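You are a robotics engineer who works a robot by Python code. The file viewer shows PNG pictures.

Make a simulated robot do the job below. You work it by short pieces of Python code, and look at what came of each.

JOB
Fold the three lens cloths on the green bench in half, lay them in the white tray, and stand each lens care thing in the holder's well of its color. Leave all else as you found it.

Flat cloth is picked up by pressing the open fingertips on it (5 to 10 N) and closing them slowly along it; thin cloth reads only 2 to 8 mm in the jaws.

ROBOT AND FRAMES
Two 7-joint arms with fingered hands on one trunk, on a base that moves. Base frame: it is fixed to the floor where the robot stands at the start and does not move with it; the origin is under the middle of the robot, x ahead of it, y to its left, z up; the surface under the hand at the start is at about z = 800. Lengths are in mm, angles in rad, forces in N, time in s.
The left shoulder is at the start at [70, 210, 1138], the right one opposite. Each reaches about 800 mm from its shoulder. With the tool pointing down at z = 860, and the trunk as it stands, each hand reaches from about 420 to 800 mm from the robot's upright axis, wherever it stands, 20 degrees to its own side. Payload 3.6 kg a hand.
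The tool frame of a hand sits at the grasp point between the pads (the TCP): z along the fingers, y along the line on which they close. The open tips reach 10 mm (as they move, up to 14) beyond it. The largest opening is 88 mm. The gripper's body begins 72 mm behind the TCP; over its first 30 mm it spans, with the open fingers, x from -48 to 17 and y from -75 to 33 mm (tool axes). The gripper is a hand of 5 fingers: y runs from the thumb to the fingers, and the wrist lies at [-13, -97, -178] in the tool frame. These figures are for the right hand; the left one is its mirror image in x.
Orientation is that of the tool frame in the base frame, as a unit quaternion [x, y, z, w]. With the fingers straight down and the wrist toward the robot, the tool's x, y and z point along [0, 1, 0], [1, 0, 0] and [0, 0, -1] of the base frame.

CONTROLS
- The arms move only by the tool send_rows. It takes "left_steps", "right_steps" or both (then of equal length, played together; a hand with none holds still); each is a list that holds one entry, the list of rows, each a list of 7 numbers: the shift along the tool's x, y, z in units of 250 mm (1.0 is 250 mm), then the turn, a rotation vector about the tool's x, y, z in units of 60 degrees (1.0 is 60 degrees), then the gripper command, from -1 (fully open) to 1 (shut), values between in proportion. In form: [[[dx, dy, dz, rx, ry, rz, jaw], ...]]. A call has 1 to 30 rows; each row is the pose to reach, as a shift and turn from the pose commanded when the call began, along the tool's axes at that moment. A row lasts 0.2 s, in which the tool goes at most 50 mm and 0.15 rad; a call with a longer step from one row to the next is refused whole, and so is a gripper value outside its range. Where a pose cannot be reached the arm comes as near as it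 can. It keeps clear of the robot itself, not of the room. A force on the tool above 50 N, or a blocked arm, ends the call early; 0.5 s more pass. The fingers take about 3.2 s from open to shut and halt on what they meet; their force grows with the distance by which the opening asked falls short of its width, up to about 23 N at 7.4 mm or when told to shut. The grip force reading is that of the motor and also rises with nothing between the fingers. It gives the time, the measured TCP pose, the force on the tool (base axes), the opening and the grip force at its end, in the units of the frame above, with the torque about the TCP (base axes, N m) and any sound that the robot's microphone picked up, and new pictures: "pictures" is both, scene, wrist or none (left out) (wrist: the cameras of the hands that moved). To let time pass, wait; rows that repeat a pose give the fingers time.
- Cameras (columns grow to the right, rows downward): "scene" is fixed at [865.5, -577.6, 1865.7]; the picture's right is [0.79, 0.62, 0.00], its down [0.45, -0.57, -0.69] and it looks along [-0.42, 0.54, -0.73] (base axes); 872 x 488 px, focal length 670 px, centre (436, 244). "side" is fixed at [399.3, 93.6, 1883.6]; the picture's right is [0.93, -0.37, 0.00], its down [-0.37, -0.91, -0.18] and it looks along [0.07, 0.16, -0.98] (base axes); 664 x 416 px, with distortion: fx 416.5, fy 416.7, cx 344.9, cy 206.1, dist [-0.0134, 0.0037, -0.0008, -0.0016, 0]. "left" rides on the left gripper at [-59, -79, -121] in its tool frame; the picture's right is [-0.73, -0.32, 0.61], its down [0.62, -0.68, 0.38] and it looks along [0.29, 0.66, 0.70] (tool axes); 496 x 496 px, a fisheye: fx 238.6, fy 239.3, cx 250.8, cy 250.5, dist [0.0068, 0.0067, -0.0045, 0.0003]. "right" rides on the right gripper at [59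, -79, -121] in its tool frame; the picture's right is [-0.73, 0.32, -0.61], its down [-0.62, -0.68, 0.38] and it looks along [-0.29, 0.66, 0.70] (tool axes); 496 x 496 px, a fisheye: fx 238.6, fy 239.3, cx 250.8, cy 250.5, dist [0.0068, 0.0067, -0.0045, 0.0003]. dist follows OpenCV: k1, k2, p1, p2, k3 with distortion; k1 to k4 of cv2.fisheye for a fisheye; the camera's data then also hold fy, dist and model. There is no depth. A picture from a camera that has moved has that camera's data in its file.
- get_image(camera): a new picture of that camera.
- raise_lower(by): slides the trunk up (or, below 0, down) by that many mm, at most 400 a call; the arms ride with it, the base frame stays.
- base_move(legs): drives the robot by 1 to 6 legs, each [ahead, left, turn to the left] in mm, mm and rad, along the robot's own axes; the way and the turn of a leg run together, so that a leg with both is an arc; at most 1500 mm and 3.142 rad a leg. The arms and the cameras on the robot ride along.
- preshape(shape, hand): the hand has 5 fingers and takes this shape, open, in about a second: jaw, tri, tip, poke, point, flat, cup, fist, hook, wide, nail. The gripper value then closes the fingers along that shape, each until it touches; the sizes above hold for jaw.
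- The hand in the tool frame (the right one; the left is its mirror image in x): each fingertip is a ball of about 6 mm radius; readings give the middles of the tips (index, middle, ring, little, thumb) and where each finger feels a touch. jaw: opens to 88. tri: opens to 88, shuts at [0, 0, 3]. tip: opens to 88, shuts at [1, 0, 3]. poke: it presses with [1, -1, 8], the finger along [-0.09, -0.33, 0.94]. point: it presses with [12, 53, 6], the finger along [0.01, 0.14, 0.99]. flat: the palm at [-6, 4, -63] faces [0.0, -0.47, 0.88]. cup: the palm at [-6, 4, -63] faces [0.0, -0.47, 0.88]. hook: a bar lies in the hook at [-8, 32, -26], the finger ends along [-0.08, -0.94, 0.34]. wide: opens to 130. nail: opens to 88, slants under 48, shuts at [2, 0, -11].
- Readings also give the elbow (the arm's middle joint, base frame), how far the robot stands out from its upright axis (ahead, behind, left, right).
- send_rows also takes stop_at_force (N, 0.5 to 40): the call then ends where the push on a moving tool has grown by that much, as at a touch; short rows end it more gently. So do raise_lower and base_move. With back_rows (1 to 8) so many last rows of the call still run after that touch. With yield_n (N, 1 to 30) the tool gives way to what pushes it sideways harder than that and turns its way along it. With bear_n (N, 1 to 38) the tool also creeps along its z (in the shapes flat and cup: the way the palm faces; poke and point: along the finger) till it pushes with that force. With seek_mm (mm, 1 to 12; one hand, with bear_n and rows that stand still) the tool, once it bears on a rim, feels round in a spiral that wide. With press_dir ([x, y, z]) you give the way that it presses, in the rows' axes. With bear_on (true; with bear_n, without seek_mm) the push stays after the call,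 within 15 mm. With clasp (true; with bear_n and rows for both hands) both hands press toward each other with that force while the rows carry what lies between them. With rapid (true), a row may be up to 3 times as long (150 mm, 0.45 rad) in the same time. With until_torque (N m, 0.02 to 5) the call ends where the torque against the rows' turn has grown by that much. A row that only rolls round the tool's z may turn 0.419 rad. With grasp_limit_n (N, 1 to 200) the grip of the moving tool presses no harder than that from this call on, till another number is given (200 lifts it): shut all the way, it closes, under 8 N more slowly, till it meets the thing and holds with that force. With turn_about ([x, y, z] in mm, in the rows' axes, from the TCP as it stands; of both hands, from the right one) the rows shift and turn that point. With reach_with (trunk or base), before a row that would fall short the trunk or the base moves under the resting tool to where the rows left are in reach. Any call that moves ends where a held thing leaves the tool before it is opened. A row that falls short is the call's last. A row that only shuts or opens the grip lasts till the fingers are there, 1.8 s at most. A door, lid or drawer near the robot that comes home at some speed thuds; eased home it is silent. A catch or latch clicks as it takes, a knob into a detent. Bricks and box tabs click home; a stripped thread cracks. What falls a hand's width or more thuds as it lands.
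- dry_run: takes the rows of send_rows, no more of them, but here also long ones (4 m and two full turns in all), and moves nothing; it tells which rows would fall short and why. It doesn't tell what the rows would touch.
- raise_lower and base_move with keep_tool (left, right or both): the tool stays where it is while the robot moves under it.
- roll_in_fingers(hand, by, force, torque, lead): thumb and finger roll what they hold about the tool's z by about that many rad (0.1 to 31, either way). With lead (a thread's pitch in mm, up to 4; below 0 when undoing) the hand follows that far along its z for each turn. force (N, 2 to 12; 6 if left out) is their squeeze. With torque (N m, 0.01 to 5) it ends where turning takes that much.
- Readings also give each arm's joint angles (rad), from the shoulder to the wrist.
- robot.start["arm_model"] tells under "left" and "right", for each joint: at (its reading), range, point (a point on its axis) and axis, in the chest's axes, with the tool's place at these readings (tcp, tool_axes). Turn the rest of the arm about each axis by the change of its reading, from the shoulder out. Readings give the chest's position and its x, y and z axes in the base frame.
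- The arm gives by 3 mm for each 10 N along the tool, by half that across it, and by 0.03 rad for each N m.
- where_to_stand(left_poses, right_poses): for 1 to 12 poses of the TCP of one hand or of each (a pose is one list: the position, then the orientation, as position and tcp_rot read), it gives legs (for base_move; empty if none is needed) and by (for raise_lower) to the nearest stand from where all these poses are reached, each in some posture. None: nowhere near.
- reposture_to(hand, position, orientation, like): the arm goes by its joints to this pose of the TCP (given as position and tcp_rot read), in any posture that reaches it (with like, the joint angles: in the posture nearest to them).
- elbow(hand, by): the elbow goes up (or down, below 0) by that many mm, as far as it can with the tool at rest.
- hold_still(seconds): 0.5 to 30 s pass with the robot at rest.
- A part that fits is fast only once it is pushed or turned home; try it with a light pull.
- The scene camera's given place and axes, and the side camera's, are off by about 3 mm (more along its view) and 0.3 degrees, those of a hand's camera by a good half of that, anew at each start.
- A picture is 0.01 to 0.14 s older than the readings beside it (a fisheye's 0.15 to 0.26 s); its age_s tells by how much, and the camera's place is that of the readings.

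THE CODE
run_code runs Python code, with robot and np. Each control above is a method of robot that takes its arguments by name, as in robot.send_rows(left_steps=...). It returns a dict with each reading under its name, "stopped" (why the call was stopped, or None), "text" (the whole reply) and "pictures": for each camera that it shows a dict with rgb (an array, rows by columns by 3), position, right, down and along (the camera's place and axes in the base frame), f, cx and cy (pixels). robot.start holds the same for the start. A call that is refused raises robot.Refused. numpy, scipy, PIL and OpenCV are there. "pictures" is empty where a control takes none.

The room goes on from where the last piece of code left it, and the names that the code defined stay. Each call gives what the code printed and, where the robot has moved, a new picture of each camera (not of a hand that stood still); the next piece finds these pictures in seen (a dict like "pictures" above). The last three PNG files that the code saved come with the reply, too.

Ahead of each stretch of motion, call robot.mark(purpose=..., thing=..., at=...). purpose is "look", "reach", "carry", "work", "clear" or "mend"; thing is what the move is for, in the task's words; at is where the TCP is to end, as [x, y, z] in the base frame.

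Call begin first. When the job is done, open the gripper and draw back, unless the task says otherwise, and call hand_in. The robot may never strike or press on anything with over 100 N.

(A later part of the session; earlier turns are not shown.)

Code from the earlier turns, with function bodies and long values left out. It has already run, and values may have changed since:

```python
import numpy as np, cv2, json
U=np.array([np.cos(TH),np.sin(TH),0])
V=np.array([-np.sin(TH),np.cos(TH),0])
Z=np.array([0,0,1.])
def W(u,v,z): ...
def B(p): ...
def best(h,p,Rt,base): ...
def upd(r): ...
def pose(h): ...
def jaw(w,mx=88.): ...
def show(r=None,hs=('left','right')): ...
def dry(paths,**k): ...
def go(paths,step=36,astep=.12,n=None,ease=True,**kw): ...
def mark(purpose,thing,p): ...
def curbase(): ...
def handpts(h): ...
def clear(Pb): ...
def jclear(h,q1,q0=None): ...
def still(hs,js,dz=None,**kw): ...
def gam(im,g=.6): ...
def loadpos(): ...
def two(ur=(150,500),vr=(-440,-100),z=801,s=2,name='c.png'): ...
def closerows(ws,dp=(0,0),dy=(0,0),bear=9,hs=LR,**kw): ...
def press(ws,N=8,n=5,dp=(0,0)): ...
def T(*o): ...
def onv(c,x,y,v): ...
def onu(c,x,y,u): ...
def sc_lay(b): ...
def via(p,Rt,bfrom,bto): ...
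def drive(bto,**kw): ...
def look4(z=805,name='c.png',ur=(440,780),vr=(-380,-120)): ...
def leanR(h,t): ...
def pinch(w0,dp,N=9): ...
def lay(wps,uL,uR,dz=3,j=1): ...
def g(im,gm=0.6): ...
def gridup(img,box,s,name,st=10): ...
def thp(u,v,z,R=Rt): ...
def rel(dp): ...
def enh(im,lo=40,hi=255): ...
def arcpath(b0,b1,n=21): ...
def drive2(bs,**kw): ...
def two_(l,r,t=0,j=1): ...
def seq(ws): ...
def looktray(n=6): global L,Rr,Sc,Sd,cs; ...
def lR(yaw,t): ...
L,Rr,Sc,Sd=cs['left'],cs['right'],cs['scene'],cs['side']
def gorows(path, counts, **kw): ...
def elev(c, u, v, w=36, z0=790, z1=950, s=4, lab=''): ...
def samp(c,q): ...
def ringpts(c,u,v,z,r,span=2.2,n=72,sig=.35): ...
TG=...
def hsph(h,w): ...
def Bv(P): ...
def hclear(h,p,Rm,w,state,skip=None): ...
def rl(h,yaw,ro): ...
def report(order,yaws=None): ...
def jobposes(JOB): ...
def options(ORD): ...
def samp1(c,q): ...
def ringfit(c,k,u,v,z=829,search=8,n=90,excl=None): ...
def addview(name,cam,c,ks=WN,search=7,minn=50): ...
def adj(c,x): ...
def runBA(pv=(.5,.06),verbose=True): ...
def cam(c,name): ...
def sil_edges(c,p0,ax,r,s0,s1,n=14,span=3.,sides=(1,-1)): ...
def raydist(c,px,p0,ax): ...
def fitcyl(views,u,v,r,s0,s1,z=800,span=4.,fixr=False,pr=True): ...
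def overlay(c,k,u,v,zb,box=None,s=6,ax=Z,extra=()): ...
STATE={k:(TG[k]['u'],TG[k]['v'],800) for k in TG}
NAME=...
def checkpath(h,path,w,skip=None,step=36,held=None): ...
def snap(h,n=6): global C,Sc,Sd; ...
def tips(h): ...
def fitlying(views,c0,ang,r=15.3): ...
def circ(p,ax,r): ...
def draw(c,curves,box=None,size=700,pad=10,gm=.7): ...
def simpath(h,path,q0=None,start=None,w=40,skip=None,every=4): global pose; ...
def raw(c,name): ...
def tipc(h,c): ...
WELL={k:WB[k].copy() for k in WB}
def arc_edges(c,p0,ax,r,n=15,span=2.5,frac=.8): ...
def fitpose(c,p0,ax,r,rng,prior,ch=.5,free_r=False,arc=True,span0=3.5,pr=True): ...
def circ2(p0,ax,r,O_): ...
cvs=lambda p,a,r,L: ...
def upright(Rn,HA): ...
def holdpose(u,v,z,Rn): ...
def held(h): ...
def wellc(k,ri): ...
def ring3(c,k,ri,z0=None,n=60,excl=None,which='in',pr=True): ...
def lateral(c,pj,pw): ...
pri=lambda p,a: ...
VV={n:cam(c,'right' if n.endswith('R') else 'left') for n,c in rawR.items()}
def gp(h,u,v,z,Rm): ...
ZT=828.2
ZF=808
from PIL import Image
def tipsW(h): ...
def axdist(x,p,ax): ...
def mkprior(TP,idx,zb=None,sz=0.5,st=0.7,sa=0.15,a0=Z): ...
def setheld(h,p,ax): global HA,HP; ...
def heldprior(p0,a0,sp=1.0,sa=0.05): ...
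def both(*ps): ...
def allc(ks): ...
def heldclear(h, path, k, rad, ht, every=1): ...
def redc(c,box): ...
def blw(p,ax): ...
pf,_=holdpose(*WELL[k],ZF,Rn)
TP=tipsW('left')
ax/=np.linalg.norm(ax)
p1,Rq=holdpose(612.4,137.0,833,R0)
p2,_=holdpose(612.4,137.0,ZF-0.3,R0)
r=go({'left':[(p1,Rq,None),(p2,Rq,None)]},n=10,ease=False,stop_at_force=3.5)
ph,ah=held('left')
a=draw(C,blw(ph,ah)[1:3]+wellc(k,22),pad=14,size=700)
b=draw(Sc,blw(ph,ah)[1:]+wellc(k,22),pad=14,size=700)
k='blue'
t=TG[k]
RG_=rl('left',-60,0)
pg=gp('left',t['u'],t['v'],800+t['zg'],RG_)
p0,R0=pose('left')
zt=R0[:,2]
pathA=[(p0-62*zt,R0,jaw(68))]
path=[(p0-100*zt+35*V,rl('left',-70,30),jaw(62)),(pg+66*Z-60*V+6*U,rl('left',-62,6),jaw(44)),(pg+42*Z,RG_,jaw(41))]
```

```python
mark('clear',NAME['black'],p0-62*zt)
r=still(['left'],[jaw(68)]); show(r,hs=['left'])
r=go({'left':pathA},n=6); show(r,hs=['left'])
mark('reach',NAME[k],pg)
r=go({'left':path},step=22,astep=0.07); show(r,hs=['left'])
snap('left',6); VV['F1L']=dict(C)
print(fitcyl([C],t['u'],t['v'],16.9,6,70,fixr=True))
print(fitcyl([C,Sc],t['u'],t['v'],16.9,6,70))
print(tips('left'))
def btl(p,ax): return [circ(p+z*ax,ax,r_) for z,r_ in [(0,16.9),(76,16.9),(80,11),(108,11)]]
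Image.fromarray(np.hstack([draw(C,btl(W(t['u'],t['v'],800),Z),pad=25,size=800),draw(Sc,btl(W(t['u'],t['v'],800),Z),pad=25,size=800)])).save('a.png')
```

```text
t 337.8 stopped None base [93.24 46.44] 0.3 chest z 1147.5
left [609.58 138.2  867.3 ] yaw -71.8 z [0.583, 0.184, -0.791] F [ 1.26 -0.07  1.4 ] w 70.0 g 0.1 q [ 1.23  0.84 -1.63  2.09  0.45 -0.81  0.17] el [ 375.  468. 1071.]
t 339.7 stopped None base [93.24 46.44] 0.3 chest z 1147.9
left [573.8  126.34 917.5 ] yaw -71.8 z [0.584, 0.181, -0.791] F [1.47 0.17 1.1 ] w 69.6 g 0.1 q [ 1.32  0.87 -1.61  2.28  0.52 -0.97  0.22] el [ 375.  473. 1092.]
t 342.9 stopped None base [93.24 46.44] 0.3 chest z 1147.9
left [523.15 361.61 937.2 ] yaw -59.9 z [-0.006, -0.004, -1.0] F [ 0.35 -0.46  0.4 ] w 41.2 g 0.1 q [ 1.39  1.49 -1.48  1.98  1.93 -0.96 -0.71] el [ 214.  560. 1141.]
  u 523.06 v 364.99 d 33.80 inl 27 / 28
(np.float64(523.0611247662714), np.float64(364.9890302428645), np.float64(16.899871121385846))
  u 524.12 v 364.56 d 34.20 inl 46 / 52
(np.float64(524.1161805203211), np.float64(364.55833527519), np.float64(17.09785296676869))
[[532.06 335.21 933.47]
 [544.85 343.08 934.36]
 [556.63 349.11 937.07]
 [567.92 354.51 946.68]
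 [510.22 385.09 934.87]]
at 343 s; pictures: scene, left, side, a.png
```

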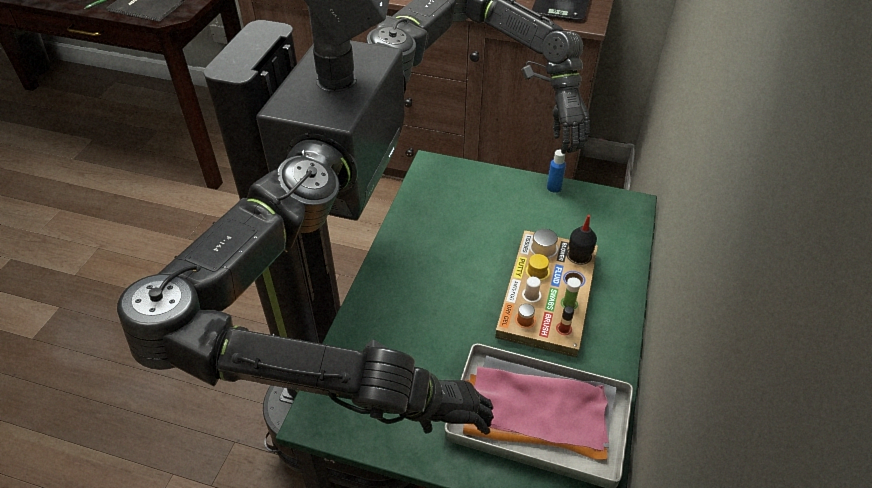

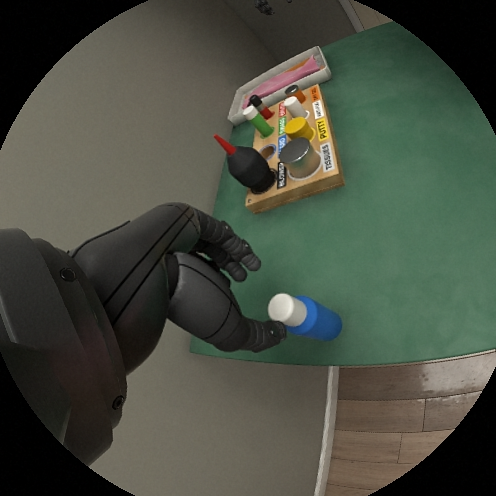

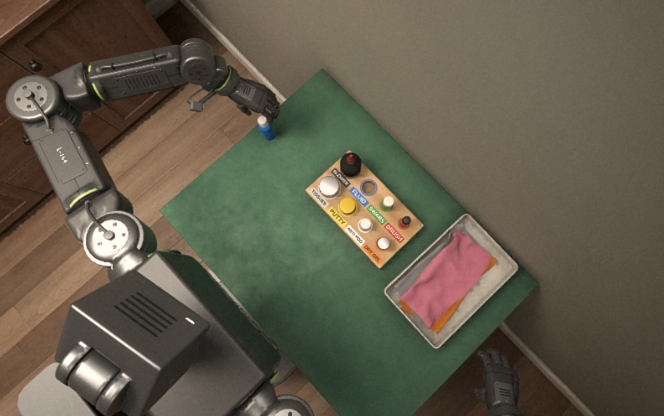

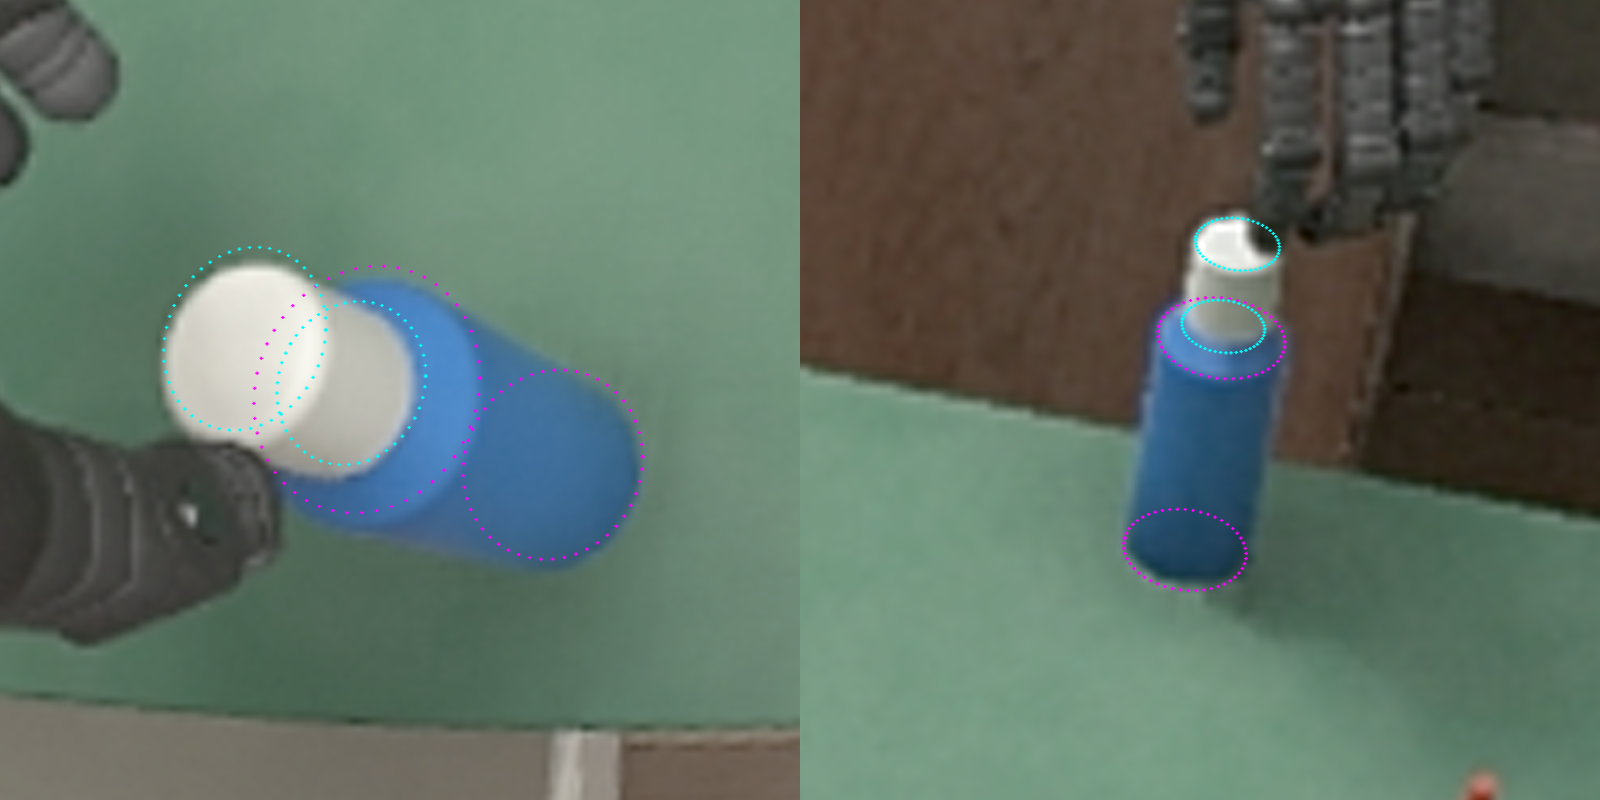

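```python
def bluec(c):
    im=c['rgb'][160:196,542:570].astype(float); m=np.clip((im[...,2]-im[...,1]-5)/25,0,1); yy,xx=np.mgrid[:36,:28]
    return np.round([(m*xx).sum()/m.sum(),(m*yy).sum()/m.sum()],2)
print('bottle in scene, earlier and now',bluec(VV['sc']),bluec(Sc))
t['u'],t['v']=524.6,364.2; t['zg']=95; STATE[k]=(t['u'],t['v'],800)
pg=gp('left',t['u'],t['v'],800+t['zg'],RG_)
r=go({'left':[(pg,RG_,None)]},n=8,stop_at_force=5)
show(r,hs=['left']); print(B(pg)); print(tips('left'))
if r['stopped'] is None:
    r=still(['left'],[jaw(9)],grasp_limit_n=14)
    show(r,hs=['left']); print(r.get('left_touch'),r['left_fingertips'])
snap('left',6); VV['F2L']=dict(C)
TP=tipsW('left')
p,ax,rr=fitpose(C,W(t['u'],t['v'],800.5),Z,16.9,{1:(3,70),-1:(3,50)},mkprior(TP,[0,1,4],800.5,sa=0.05,st=0.7,sz=0.7))
print([round(axdist(x,p,ax),1) for x in TP])
Image.fromarray(np.hstack([draw(C,btl(p,ax),pad=15,size=800),draw(Sc,btl(p,ax),pad=15,size=800)])).save('a.png')
```

```text
bottle in scene, earlier and now [12.84 14.25] [12.85 14.52]
t 345.2 stopped None base [93.24 46.44] 0.3 chest z 1147.9
left [522.7  362.65 897.7 ] yaw -59.9 z [0.0, 0.0, -1.0] F [ 0.19 -0.07  1.  ] w 41.6 g 0.1 q [ 1.31  1.48 -1.52  1.96  1.9  -0.86 -0.76] el [ 218.  560. 1134.]
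[523.12 362.77 898.  ]
[[531.64 336.27 893.9 ]
 [544.41 344.14 894.9 ]
 [556.18 350.15 897.7 ]
 [567.41 355.5  907.4 ]
 [508.76 386.7  895.1 ]]
t 346.4 stopped None base [93.24 46.44] 0.3 chest z 1147.9
left [522.8  362.61 897.5 ] yaw -59.9 z [0.0, 0.0, -1.0] F [0.07 0.19 0.9 ] w 14.5 g 14.1 q [ 1.31  1.48 -1.52  1.96  1.9  -0.86 -0.76] el [ 218.  560. 1134.]
[[-2.9, 10.2, 3.7], [7.9, 10.3, 3.1], None, None, [1.0, -11.7, 1.6]] [[-4.7, 13.1, 4.1], [9.8, 14.1, 2.6], [22.5, 7.5, 0.3], [36.1, 9.1, -10.4], [0.4, -15.2, 2.0]]
  base [524.77 365.78 800.52] axis [0.014, -0.011, 1.0] d 34.56 inl 43/47
[np.float64(15.9), np.float64(15.4), np.float64(20.0), np.float64(33.3), np.float64(15.4)]
at 346 s; pictures: scene, left, side, a.png
```

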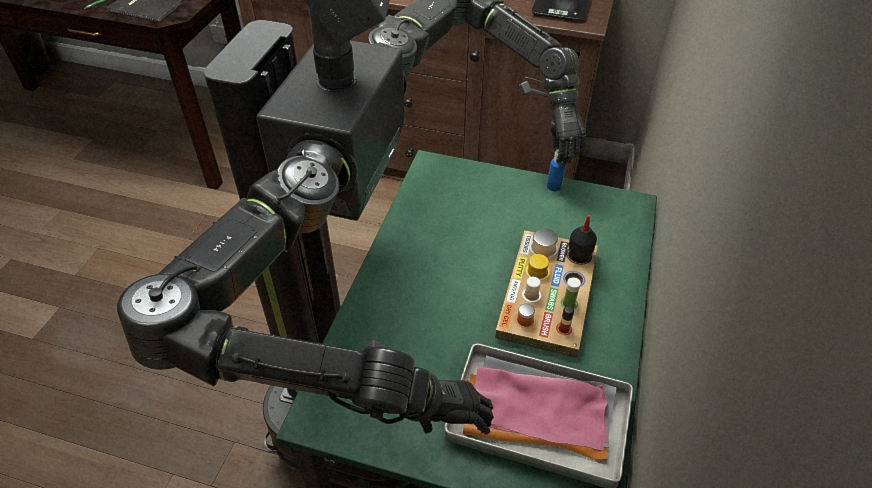

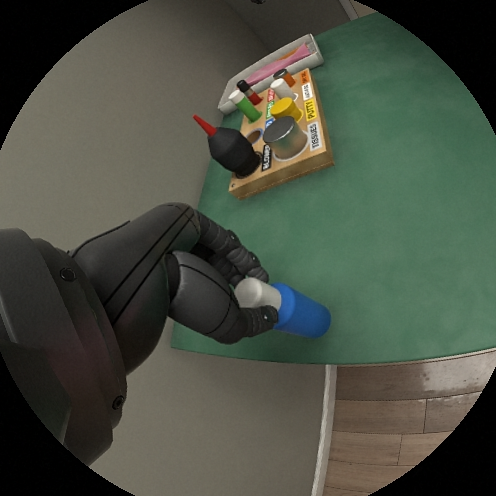

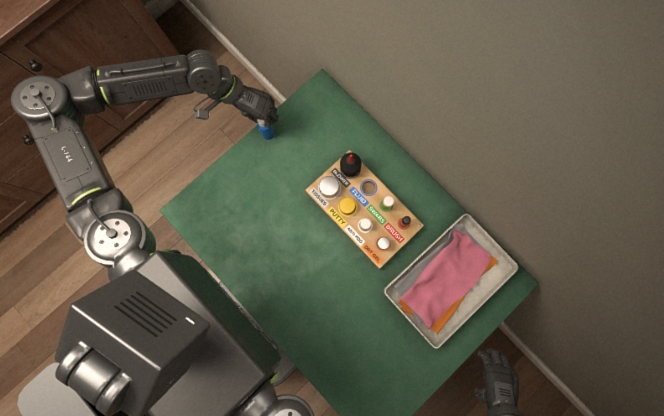

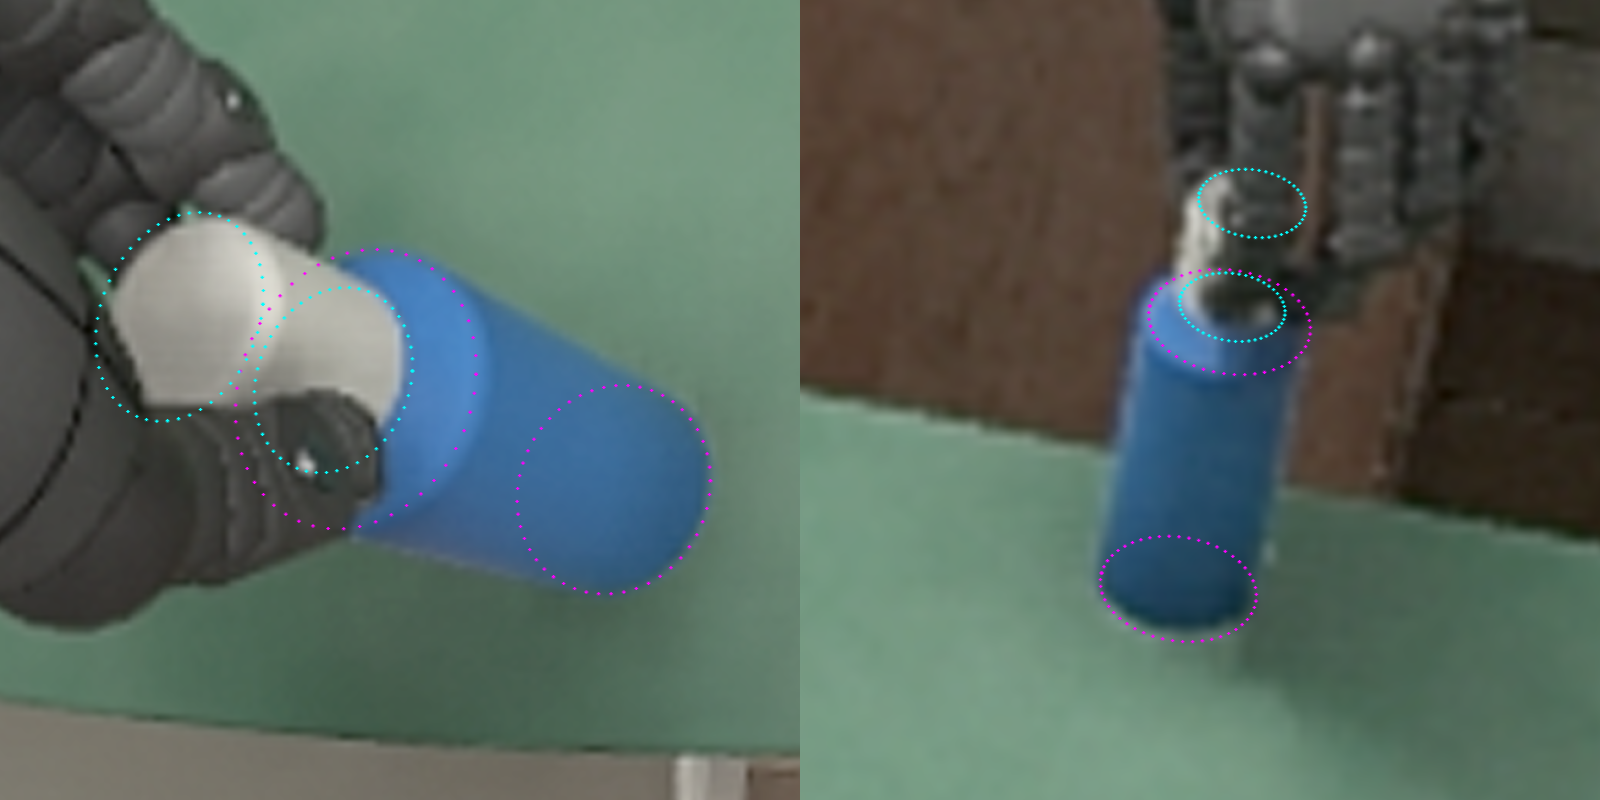

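```python
ax=Z+0.004*U-0.011*V; ax/=np.linalg.norm(ax)
setheld('left',W(524.7,365.6,800.6),ax)
Rn=rl('left',-48,0)
pa,Rq=holdpose(*WELL[k],ZT+14,Rn)
p0,R0=pose('left')
path=[(p0+45*Z-8*V,R0,None),(W(530,270,982),rl('left',-57,0),None),(W(542,135,984),Rq,None),(W(575,76,980),Rq,None),(pa+28*Z-4*U,Rq,None),(pa,Rq,None)]
print(simpath('left',path,w=16,skip=k,every=3))
print(heldclear('left',path[:-1],k,17,108))
print(dry({'left':path})['text'])
pf,_=holdpose(*WELL[k],ZF,Rn); print([hclear('left',pf,Rq,w,STATE,k) for w in (15,36,40)])
```

```text
HP [ 3.15 -1.63 96.9 ] HA [-0.    0.01 -1.  ]
0 [523. 362. 911.] [ 1.69  1.47 -1.89  1.96  1.94 -0.86 -0.76] m 0.55 dq 0.39 el [ 219.  560. 1146.] 46 blue
3 [523. 354. 944.] [ 1.96  1.47 -2.07  1.99  1.95 -0.92 -0.69] m 0.49 dq 0.05 el [ 218.  560. 1156.] 75 blue
6 [525. 329. 965.] [ 1.87  1.44 -1.91  2.05  1.9  -0.94 -0.54] m 0.47 dq 0.09 el [ 228.  558. 1158.] 94 blue
9 [528. 291. 979.] [ 1.68  1.37 -1.66  2.11  1.8  -0.96 -0.34] m 0.41 dq 0.07 el [ 251.  552. 1155.] 113 blue
12 [531. 255. 982.] [ 1.57  1.29 -1.53  2.15  1.68 -0.97 -0.14] m 0.36 dq 0.07 el [ 275.  543. 1149.] 112 black
15 [534. 218. 983.] [ 1.5   1.19 -1.45  2.19  1.54 -0.99  0.06] m 0.33 dq 0.07 el [ 302.  531. 1142.] 86 black
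18 [536. 182. 984.] [ 1.46  1.08 -1.4   2.2   1.42 -1.03  0.26] m 0.31 dq 0.06 el [ 331.  514. 1134.] 65 black
21 [540. 146. 984.] [ 1.44  0.96 -1.37  2.2   1.31 -1.08  0.43] m 0.31 dq 0.05 el [ 361.  492. 1127.] 52 black
24 [550. 111. 983.] [ 1.42  0.83 -1.36  2.15  1.24 -1.13  0.51] m 0.29 dq 0.05 el [ 389.  464. 1120.] 48 black
27 [570.  80. 981.] [ 1.41  0.7  -1.35  2.04  1.2  -1.15  0.52] m 0.27 dq 0.04 el [ 413.  433. 1114.] 56 black
30 [603.  67. 971.] [ 1.39  0.62 -1.35  1.89  1.2  -1.12  0.44] m 0.29 dq 0.05 el [ 425.  412. 1107.] 57 black
33 [610.  66. 939.] [ 1.33  0.61 -1.37  1.85  1.14 -1.07  0.42] m 0.34 dq 0.03 el [ 424.  409. 1088.] 45 black
min clear 45.1 ('black', array([610.,  66., 939.])) min margin 0.27
[ 1.33  0.61 -1.37  1.85  1.14 -1.07  0.42]
(np.float64(17.9), 'black', array([560., 108., 885.]))
rows 14 every row is in reach
left fingertips at the last pose, as now bent (base frame): [[552.0, 275.0, 935.0], [559.0, 287.0, 936.0], [560.0, 303.0, 939.0], [566.0, 314.0, 949.0], [529.0, 292.0, 937.0]]
every row is in reach
left fingertips at the last pose, as now bent (base frame): [[552.0, 275.0, 935.0], [559.0, 287.0, 936.0], [560.0, 303.0, 939.0], [566.0, 314.0, 949.0], [529.0, 292.0, 937.0]]
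[(np.float64(28.319537586228556), 'green'), (np.float64(24.983984496466157), 'green'), (np.float64(24.287469048357693), 'green')]
at 346 s; pictures: scene, side
```

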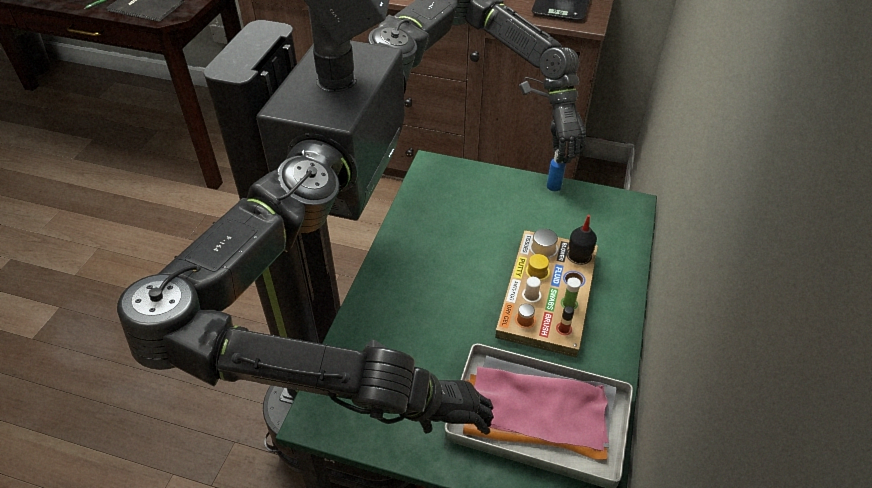

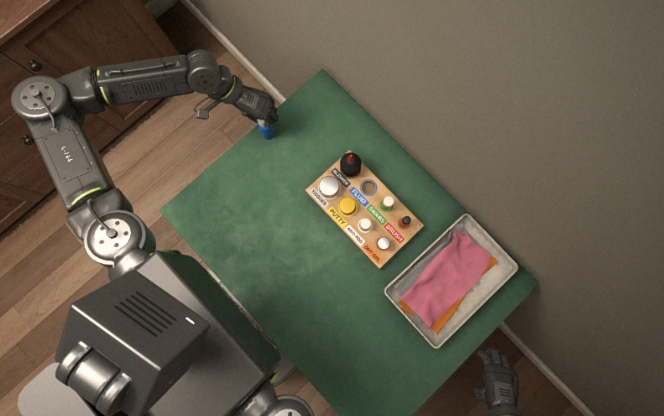

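```python
path=[(p0+45*Z-8*V,R0,None),(W(528,270,984),rl('left',-57,0),None),(W(536,132,988),Rq,None),(W(570,72,984),Rq,None),(pa+28*Z-4*U,Rq,None),(pa,Rq,None)]
print(heldclear('left',path[:-1],k,17,108))
mark('carry',NAME[k],pf)
r=go({'left':path},step=22,astep=0.07)
show(r,hs=['left']); print(r['left_touch'],r['left_fingertips'])
snap('left',8)
ph,ah=held('left')
print('pred',B(ph),ah)
TP=tipsW('left')
p,ax,_=fitpose(C,ph,ah,17.0,{1:(8,70),-1:(8,50)},both(heldprior(ph,ah,1.0,0.03),mkprior(TP,[0,1,4],None,st=1.0,sa=1)))
print(WELL[k])
o=ring3(C,k,17.6)
a=draw(C,btl(p,ax)[:2]+wellc(k,17.6),pad=10,size=800)
b=draw(Sc,btl(p,ax)+wellc(k,17.6),pad=10,size=800)
Image.fromarray(np.hstack([a,b])).save('a.png')
```

```text
(np.float64(25.2), 'black', array([603.,  69., 873.]))
t 351.8 stopped None base [93.24 46.44] 0.3 chest z 1148.1
left [609.35  65.91 939.1 ] yaw -48.4 z [0.004, -0.009, -1.0] F [-0.04 -0.09  0.  ] w 13.9 g 13.6 q [ 1.5   0.62 -1.58  1.86  1.21 -0.94  0.49] el [ 427.  415. 1128.]
[[-4.0, 8.7, 3.6], [6.9, 9.7, 3.0], None, None, [0.4, -11.3, 1.7]] [[-5.6, 11.7, 3.6], [8.0, 13.3, 3.4], [22.8, 6.1, -1.3], [36.2, 8.2, -10.6], [0.4, -15.2, 2.0]]
pred [610.98  68.3  842.18] [0. 0. 1.]
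  base [611.47  69.28 842.1 ] axis [0.0, -0.009, 1.0] d 33.97 inl 22/44
[612.33  68.39]
  ring 613.13 69.29 828.72 r 18.02 26 / 29
at 352 s; pictures: scene, left, side, a.png
```

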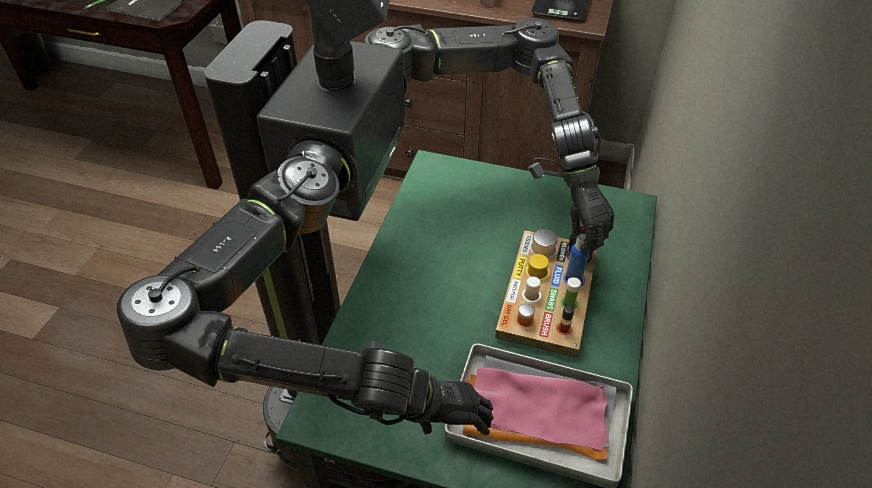

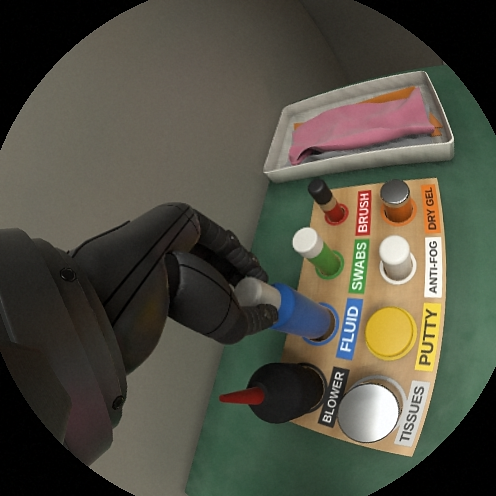

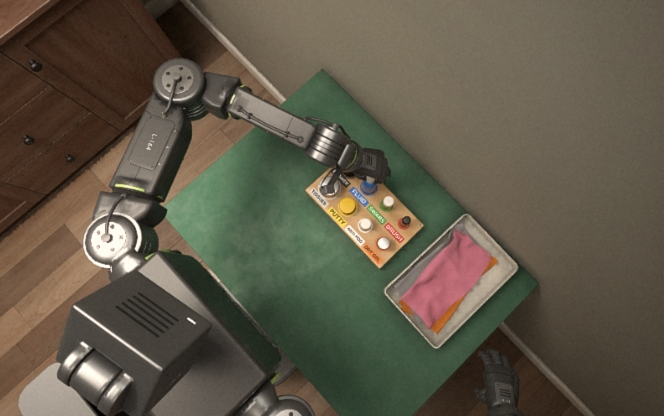

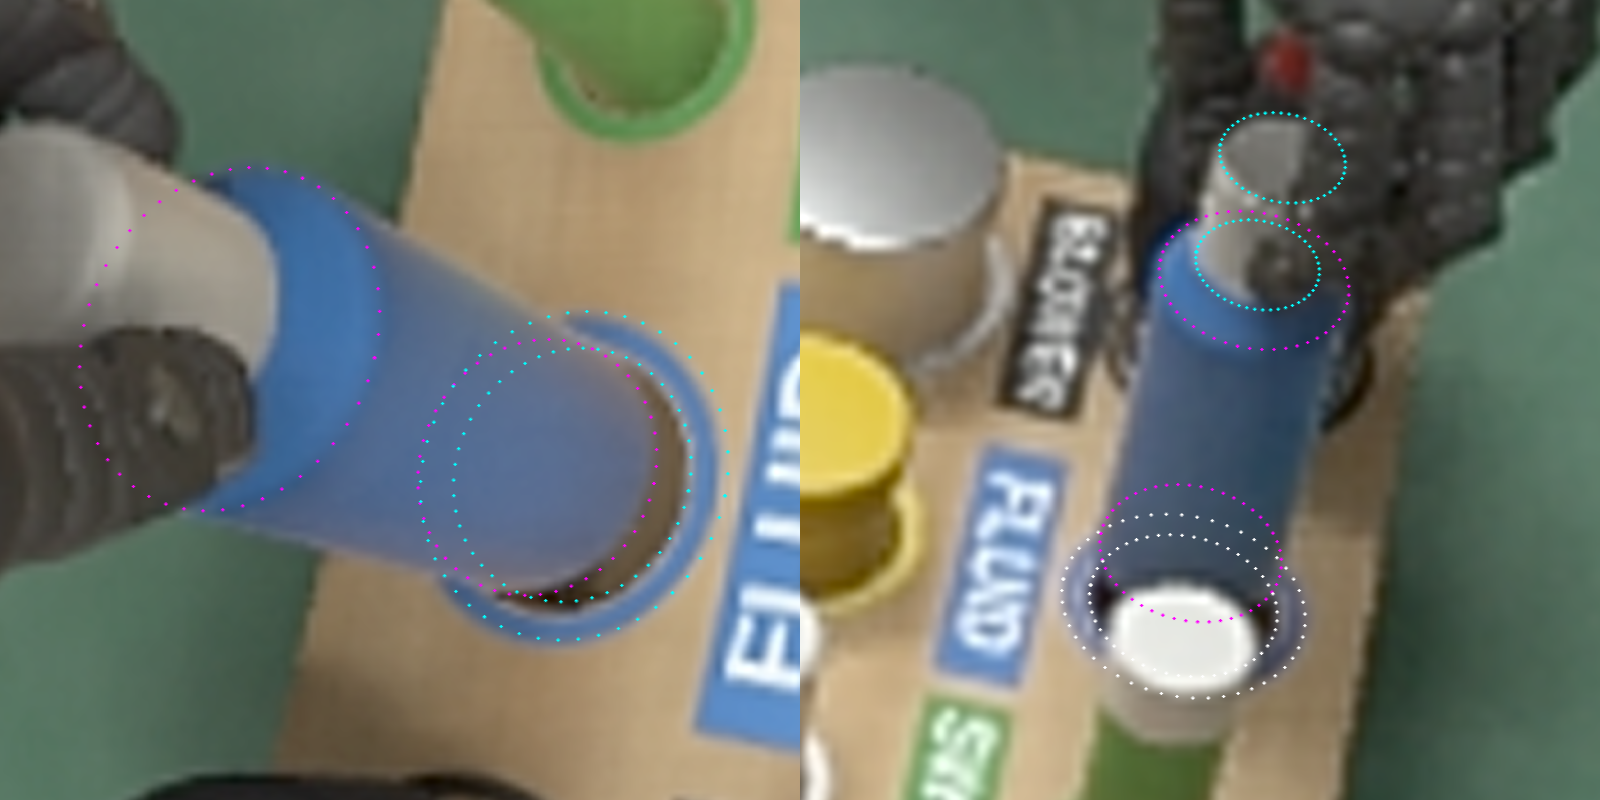

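```python
setheld('left',W(611.9,69.2,842.1),ax)
p0,R0=pose('left')
dl=0.9*U+0.1*V
r=go({'left':[(p0+dl-10*Z,R0,None),(p0+dl-(842.1-ZF+0.3)*Z,R0,None)]},n=10,ease=False,stop_at_force=3.5)
show(r,hs=['left'])
snap('left',4)
ph,ah=held('left'); print('pred base',B(ph))
a=draw(C,btl(ph,ah)[1:]+wellc(k,17.8),pad=14,size=700)
b=draw(Sc,btl(ph,ah)[1:]+wellc(k,17.8),pad=14,size=700)
Image.fromarray(np.hstack([a,b])).save('a.png')
```

```text
HP [ 4.43 -1.7  96.97] HA [-0.01  0.02 -1.  ]
t 354.2 stopped None base [93.24 46.44] 0.3 chest z 1148.1
left [610.73  66.66 905.2 ] yaw -48.4 z [0.006, -0.011, -1.0] F [0.54 0.   0.3 ] w 13.9 g 13.8 q [ 1.43  0.62 -1.6   1.84  1.14 -0.89  0.49] el [ 426.  413. 1110.]
pred base [613.5   69.79 808.2 ]
at 354 s; pictures: scene, left, side, a.png
```

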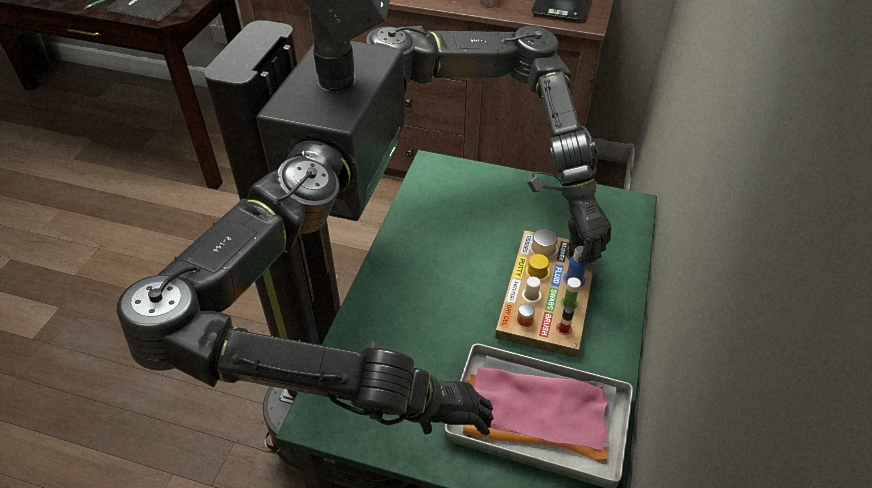

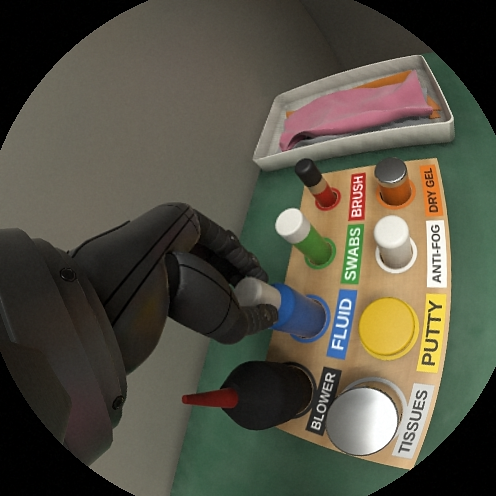

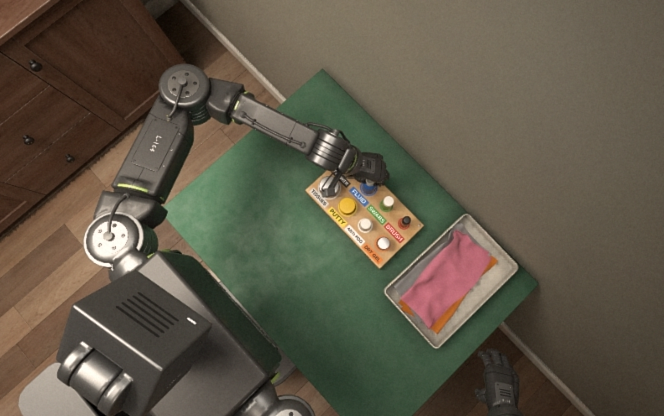

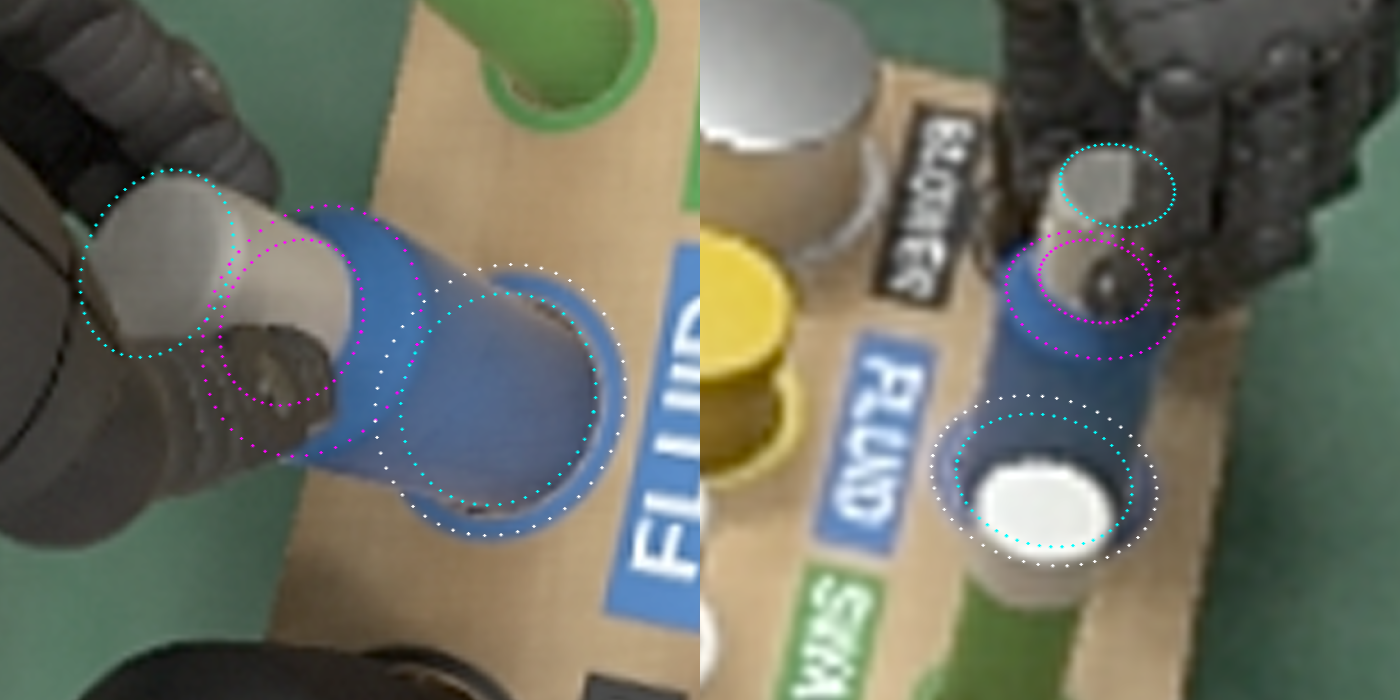

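```python
STATE['blue']=(*WELL['blue'],ZF)
p0,R0=pose('left')
pathA=[(p0+42*Z,R0,jaw(37))]
path=[(p0+85*Z-22*U+10*V,R0,jaw(48)),(W(540,200,1005),rl('left',-58,0),jaw(70)),(W(495,320,1000),rl('left',-70,0),jaw(88))]
print(simpath('left',pathA+path,w=60,skip=None,every=3))
print(dry({'left':pathA+path})['text'])
```

```text
0 [611.  67. 912.] [ 1.43  0.62 -1.59  1.84  1.16 -0.9   0.48] m 0.51 dq 0.02 el [ 427.  411. 1111.] 18 blue
3 [611.  67. 936.] [ 1.49  0.63 -1.58  1.85  1.21 -0.93  0.47] m 0.48 dq 0.02 el [ 428.  413. 1125.] 24 blue
6 [605.  69. 967.] [ 1.56  0.64 -1.57  1.88  1.27 -0.97  0.48] m 0.44 dq 0.03 el [ 426.  417. 1144.] 45 black
9 [586.  79. 991.] [ 1.62  0.7  -1.57  1.97  1.33 -1.    0.5 ] m 0.42 dq 0.02 el [ 417.  431. 1161.] 64 black
12 [573. 102. 998.] [ 1.67  0.78 -1.6   2.03  1.4  -0.97  0.42] m 0.44 dq 0.03 el [ 399.  453. 1171.] 64 black
15 [ 560.  138. 1002.] [ 1.74  0.91 -1.66  2.08  1.51 -0.93  0.28] m 0.43 dq 0.05 el [ 372.  480. 1180.] 54 black
18 [ 548.  177. 1005.] [ 1.83  1.04 -1.76  2.12  1.64 -0.89  0.11] m 0.39 dq 0.06 el [ 339.  506. 1189.] 61 black
21 [ 536.  211. 1005.] [ 1.95  1.14 -1.88  2.14  1.77 -0.87 -0.09] m 0.37 dq 0.07 el [ 308.  524. 1196.] 81 black
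24 [ 523.  244. 1005.] [ 2.11  1.23 -2.07  2.14  1.9  -0.87 -0.3 ] m 0.37 dq 0.07 el [ 278.  537. 1201.] 106 black
27 [ 511.  276. 1004.] [ 2.35  1.3  -2.34  2.13  2.04 -0.89 -0.52] m 0.23 dq 0.10 el [ 250.  545. 1207.] 134 black
30 [ 499.  309. 1001.] [ 2.47  1.39 -2.44  2.1   2.09 -0.99 -0.69] m 0.13 dq 0.14 el [ 225.  554. 1191.] 163 black
31 [ 495.  320. 1000.] [ 2.25  1.46 -2.2   2.09  2.07 -1.07 -0.72] m 0.34 dq 0.24 el [ 218.  558. 1172.] 172 black
min clear 18.3 ('blue', array([611.,  67., 912.])) min margin 0.13
[ 2.25  1.46 -2.2   2.09  2.07 -1.07 -0.72]
rows 17 every row is in reach
left fingertips at the last pose, as now bent (base frame): [[346.0, 466.0, 996.0], [357.0, 474.0, 997.0], [363.0, 489.0, 1000.0], [374.0, 496.0, 1010.0], [332.0, 489.0, 998.0]]
every row is in reach
left fingertips at the last pose, as now bent (base frame): [[346.0, 466.0, 996.0], [357.0, 474.0, 997.0], [363.0, 489.0, 1000.0], [374.0, 496.0, 1010.0], [332.0, 489.0, 998.0]]
at 354 s; pictures: scene, side
```

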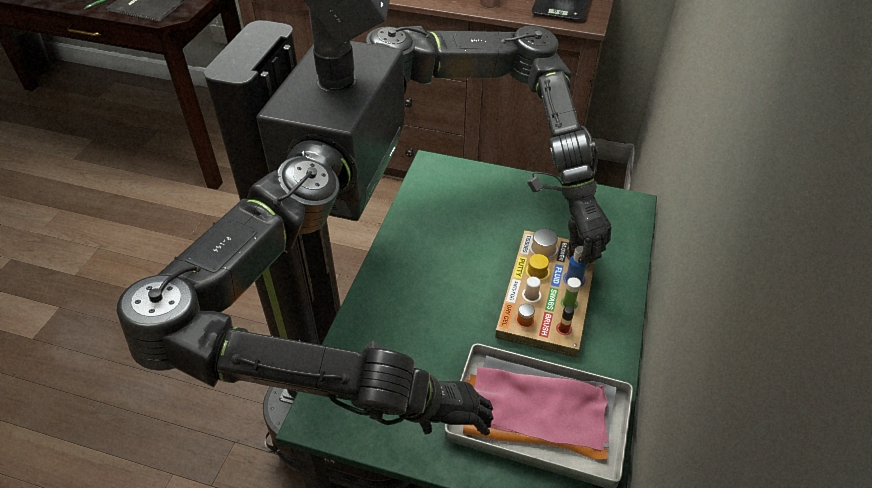

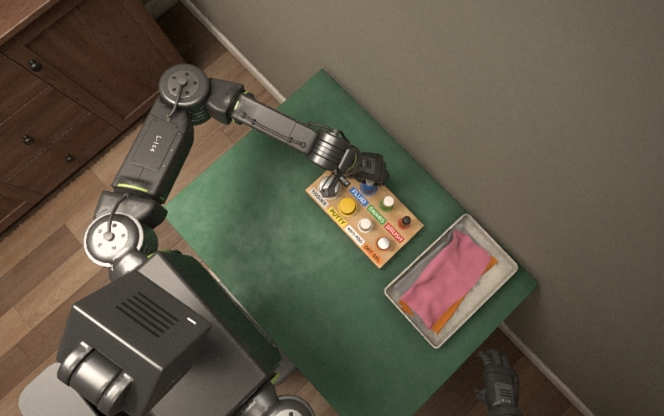

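```python
path[-1]=(W(505,300,1000),rl('left',-68,0),jaw(88))
mark('clear',NAME['blue'],path[-1][0])
r=still(['left'],[jaw(37)]); show(r,hs=['left'])
r=go({'left':pathA+path},step=24,astep=0.07); show(r)
snap('left',8); CL=dict(C); ScF=dict(Sc); SdF=dict(Sd)
snap('right',8); CR=dict(C)
tops={'orange':(51.5,15.5),'white':(59.5,14),'silver':(52,25),'yellow':(48,20),'red':(78,9.8),'green':(84,12.3),'blue':(108,11),'black':(135.5,2.5)}
cv=[circ(W(*WELL[kk],ZF+h_),Z,r_) for kk,(h_,r_) in tops.items()]
Image.fromarray(np.hstack([draw(ScF,cv,pad=32,size=900),draw(CL,cv,pad=25,size=900)])).save('a.png')
tr=[np.array([W(u,v,815) for u in (470,760) for v in (-130,-350)])]
Image.fromarray(np.hstack([draw(ScF,tr,pad=5,size=800),draw(SdF,tr,pad=5,size=800)])).save('b.png')
Image.fromarray(draw(CR,tr,pad=5,size=900)).save('c.png')
```

```text
t 355.6 stopped None base [93.24 46.44] 0.3 chest z 1148.1
left [610.41  66.68 905.4 ] yaw -48.4 z [0.004, -0.009, -1.0] F [ 0.87 -0.24  0.9 ] w 36.0 g 0.1 q [ 1.43  0.62 -1.6   1.84  1.14 -0.89  0.49] el [ 426.  413. 1110.]
t 359.7 stopped None base [93.24 46.44] 0.3 chest z 1147.1
left [504.17 299.54 999.7 ] yaw -67.6 z [0.008, 0.004, -1.0] F [ 0.71 -0.39  0.1 ] w 87.8 g 0.1 q [ 1.5   1.42 -1.38  2.12  1.93 -1.1  -0.55] el [ 234.  557. 1147.]
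right [ 479.99 -390.41  984.6 ] yaw 35.0 z [0.004, 0.002, -1.0] F [ 0.74 -0.29 -0.6 ] w 60.1 g 0.0 q [ 1.17  1.87 -1.22  1.97  2.02 -0.94 -0.61] el [ 114. -466. 1181.]
at 360 s; pictures: scene, left, side, a.png, b.png, c.png
```

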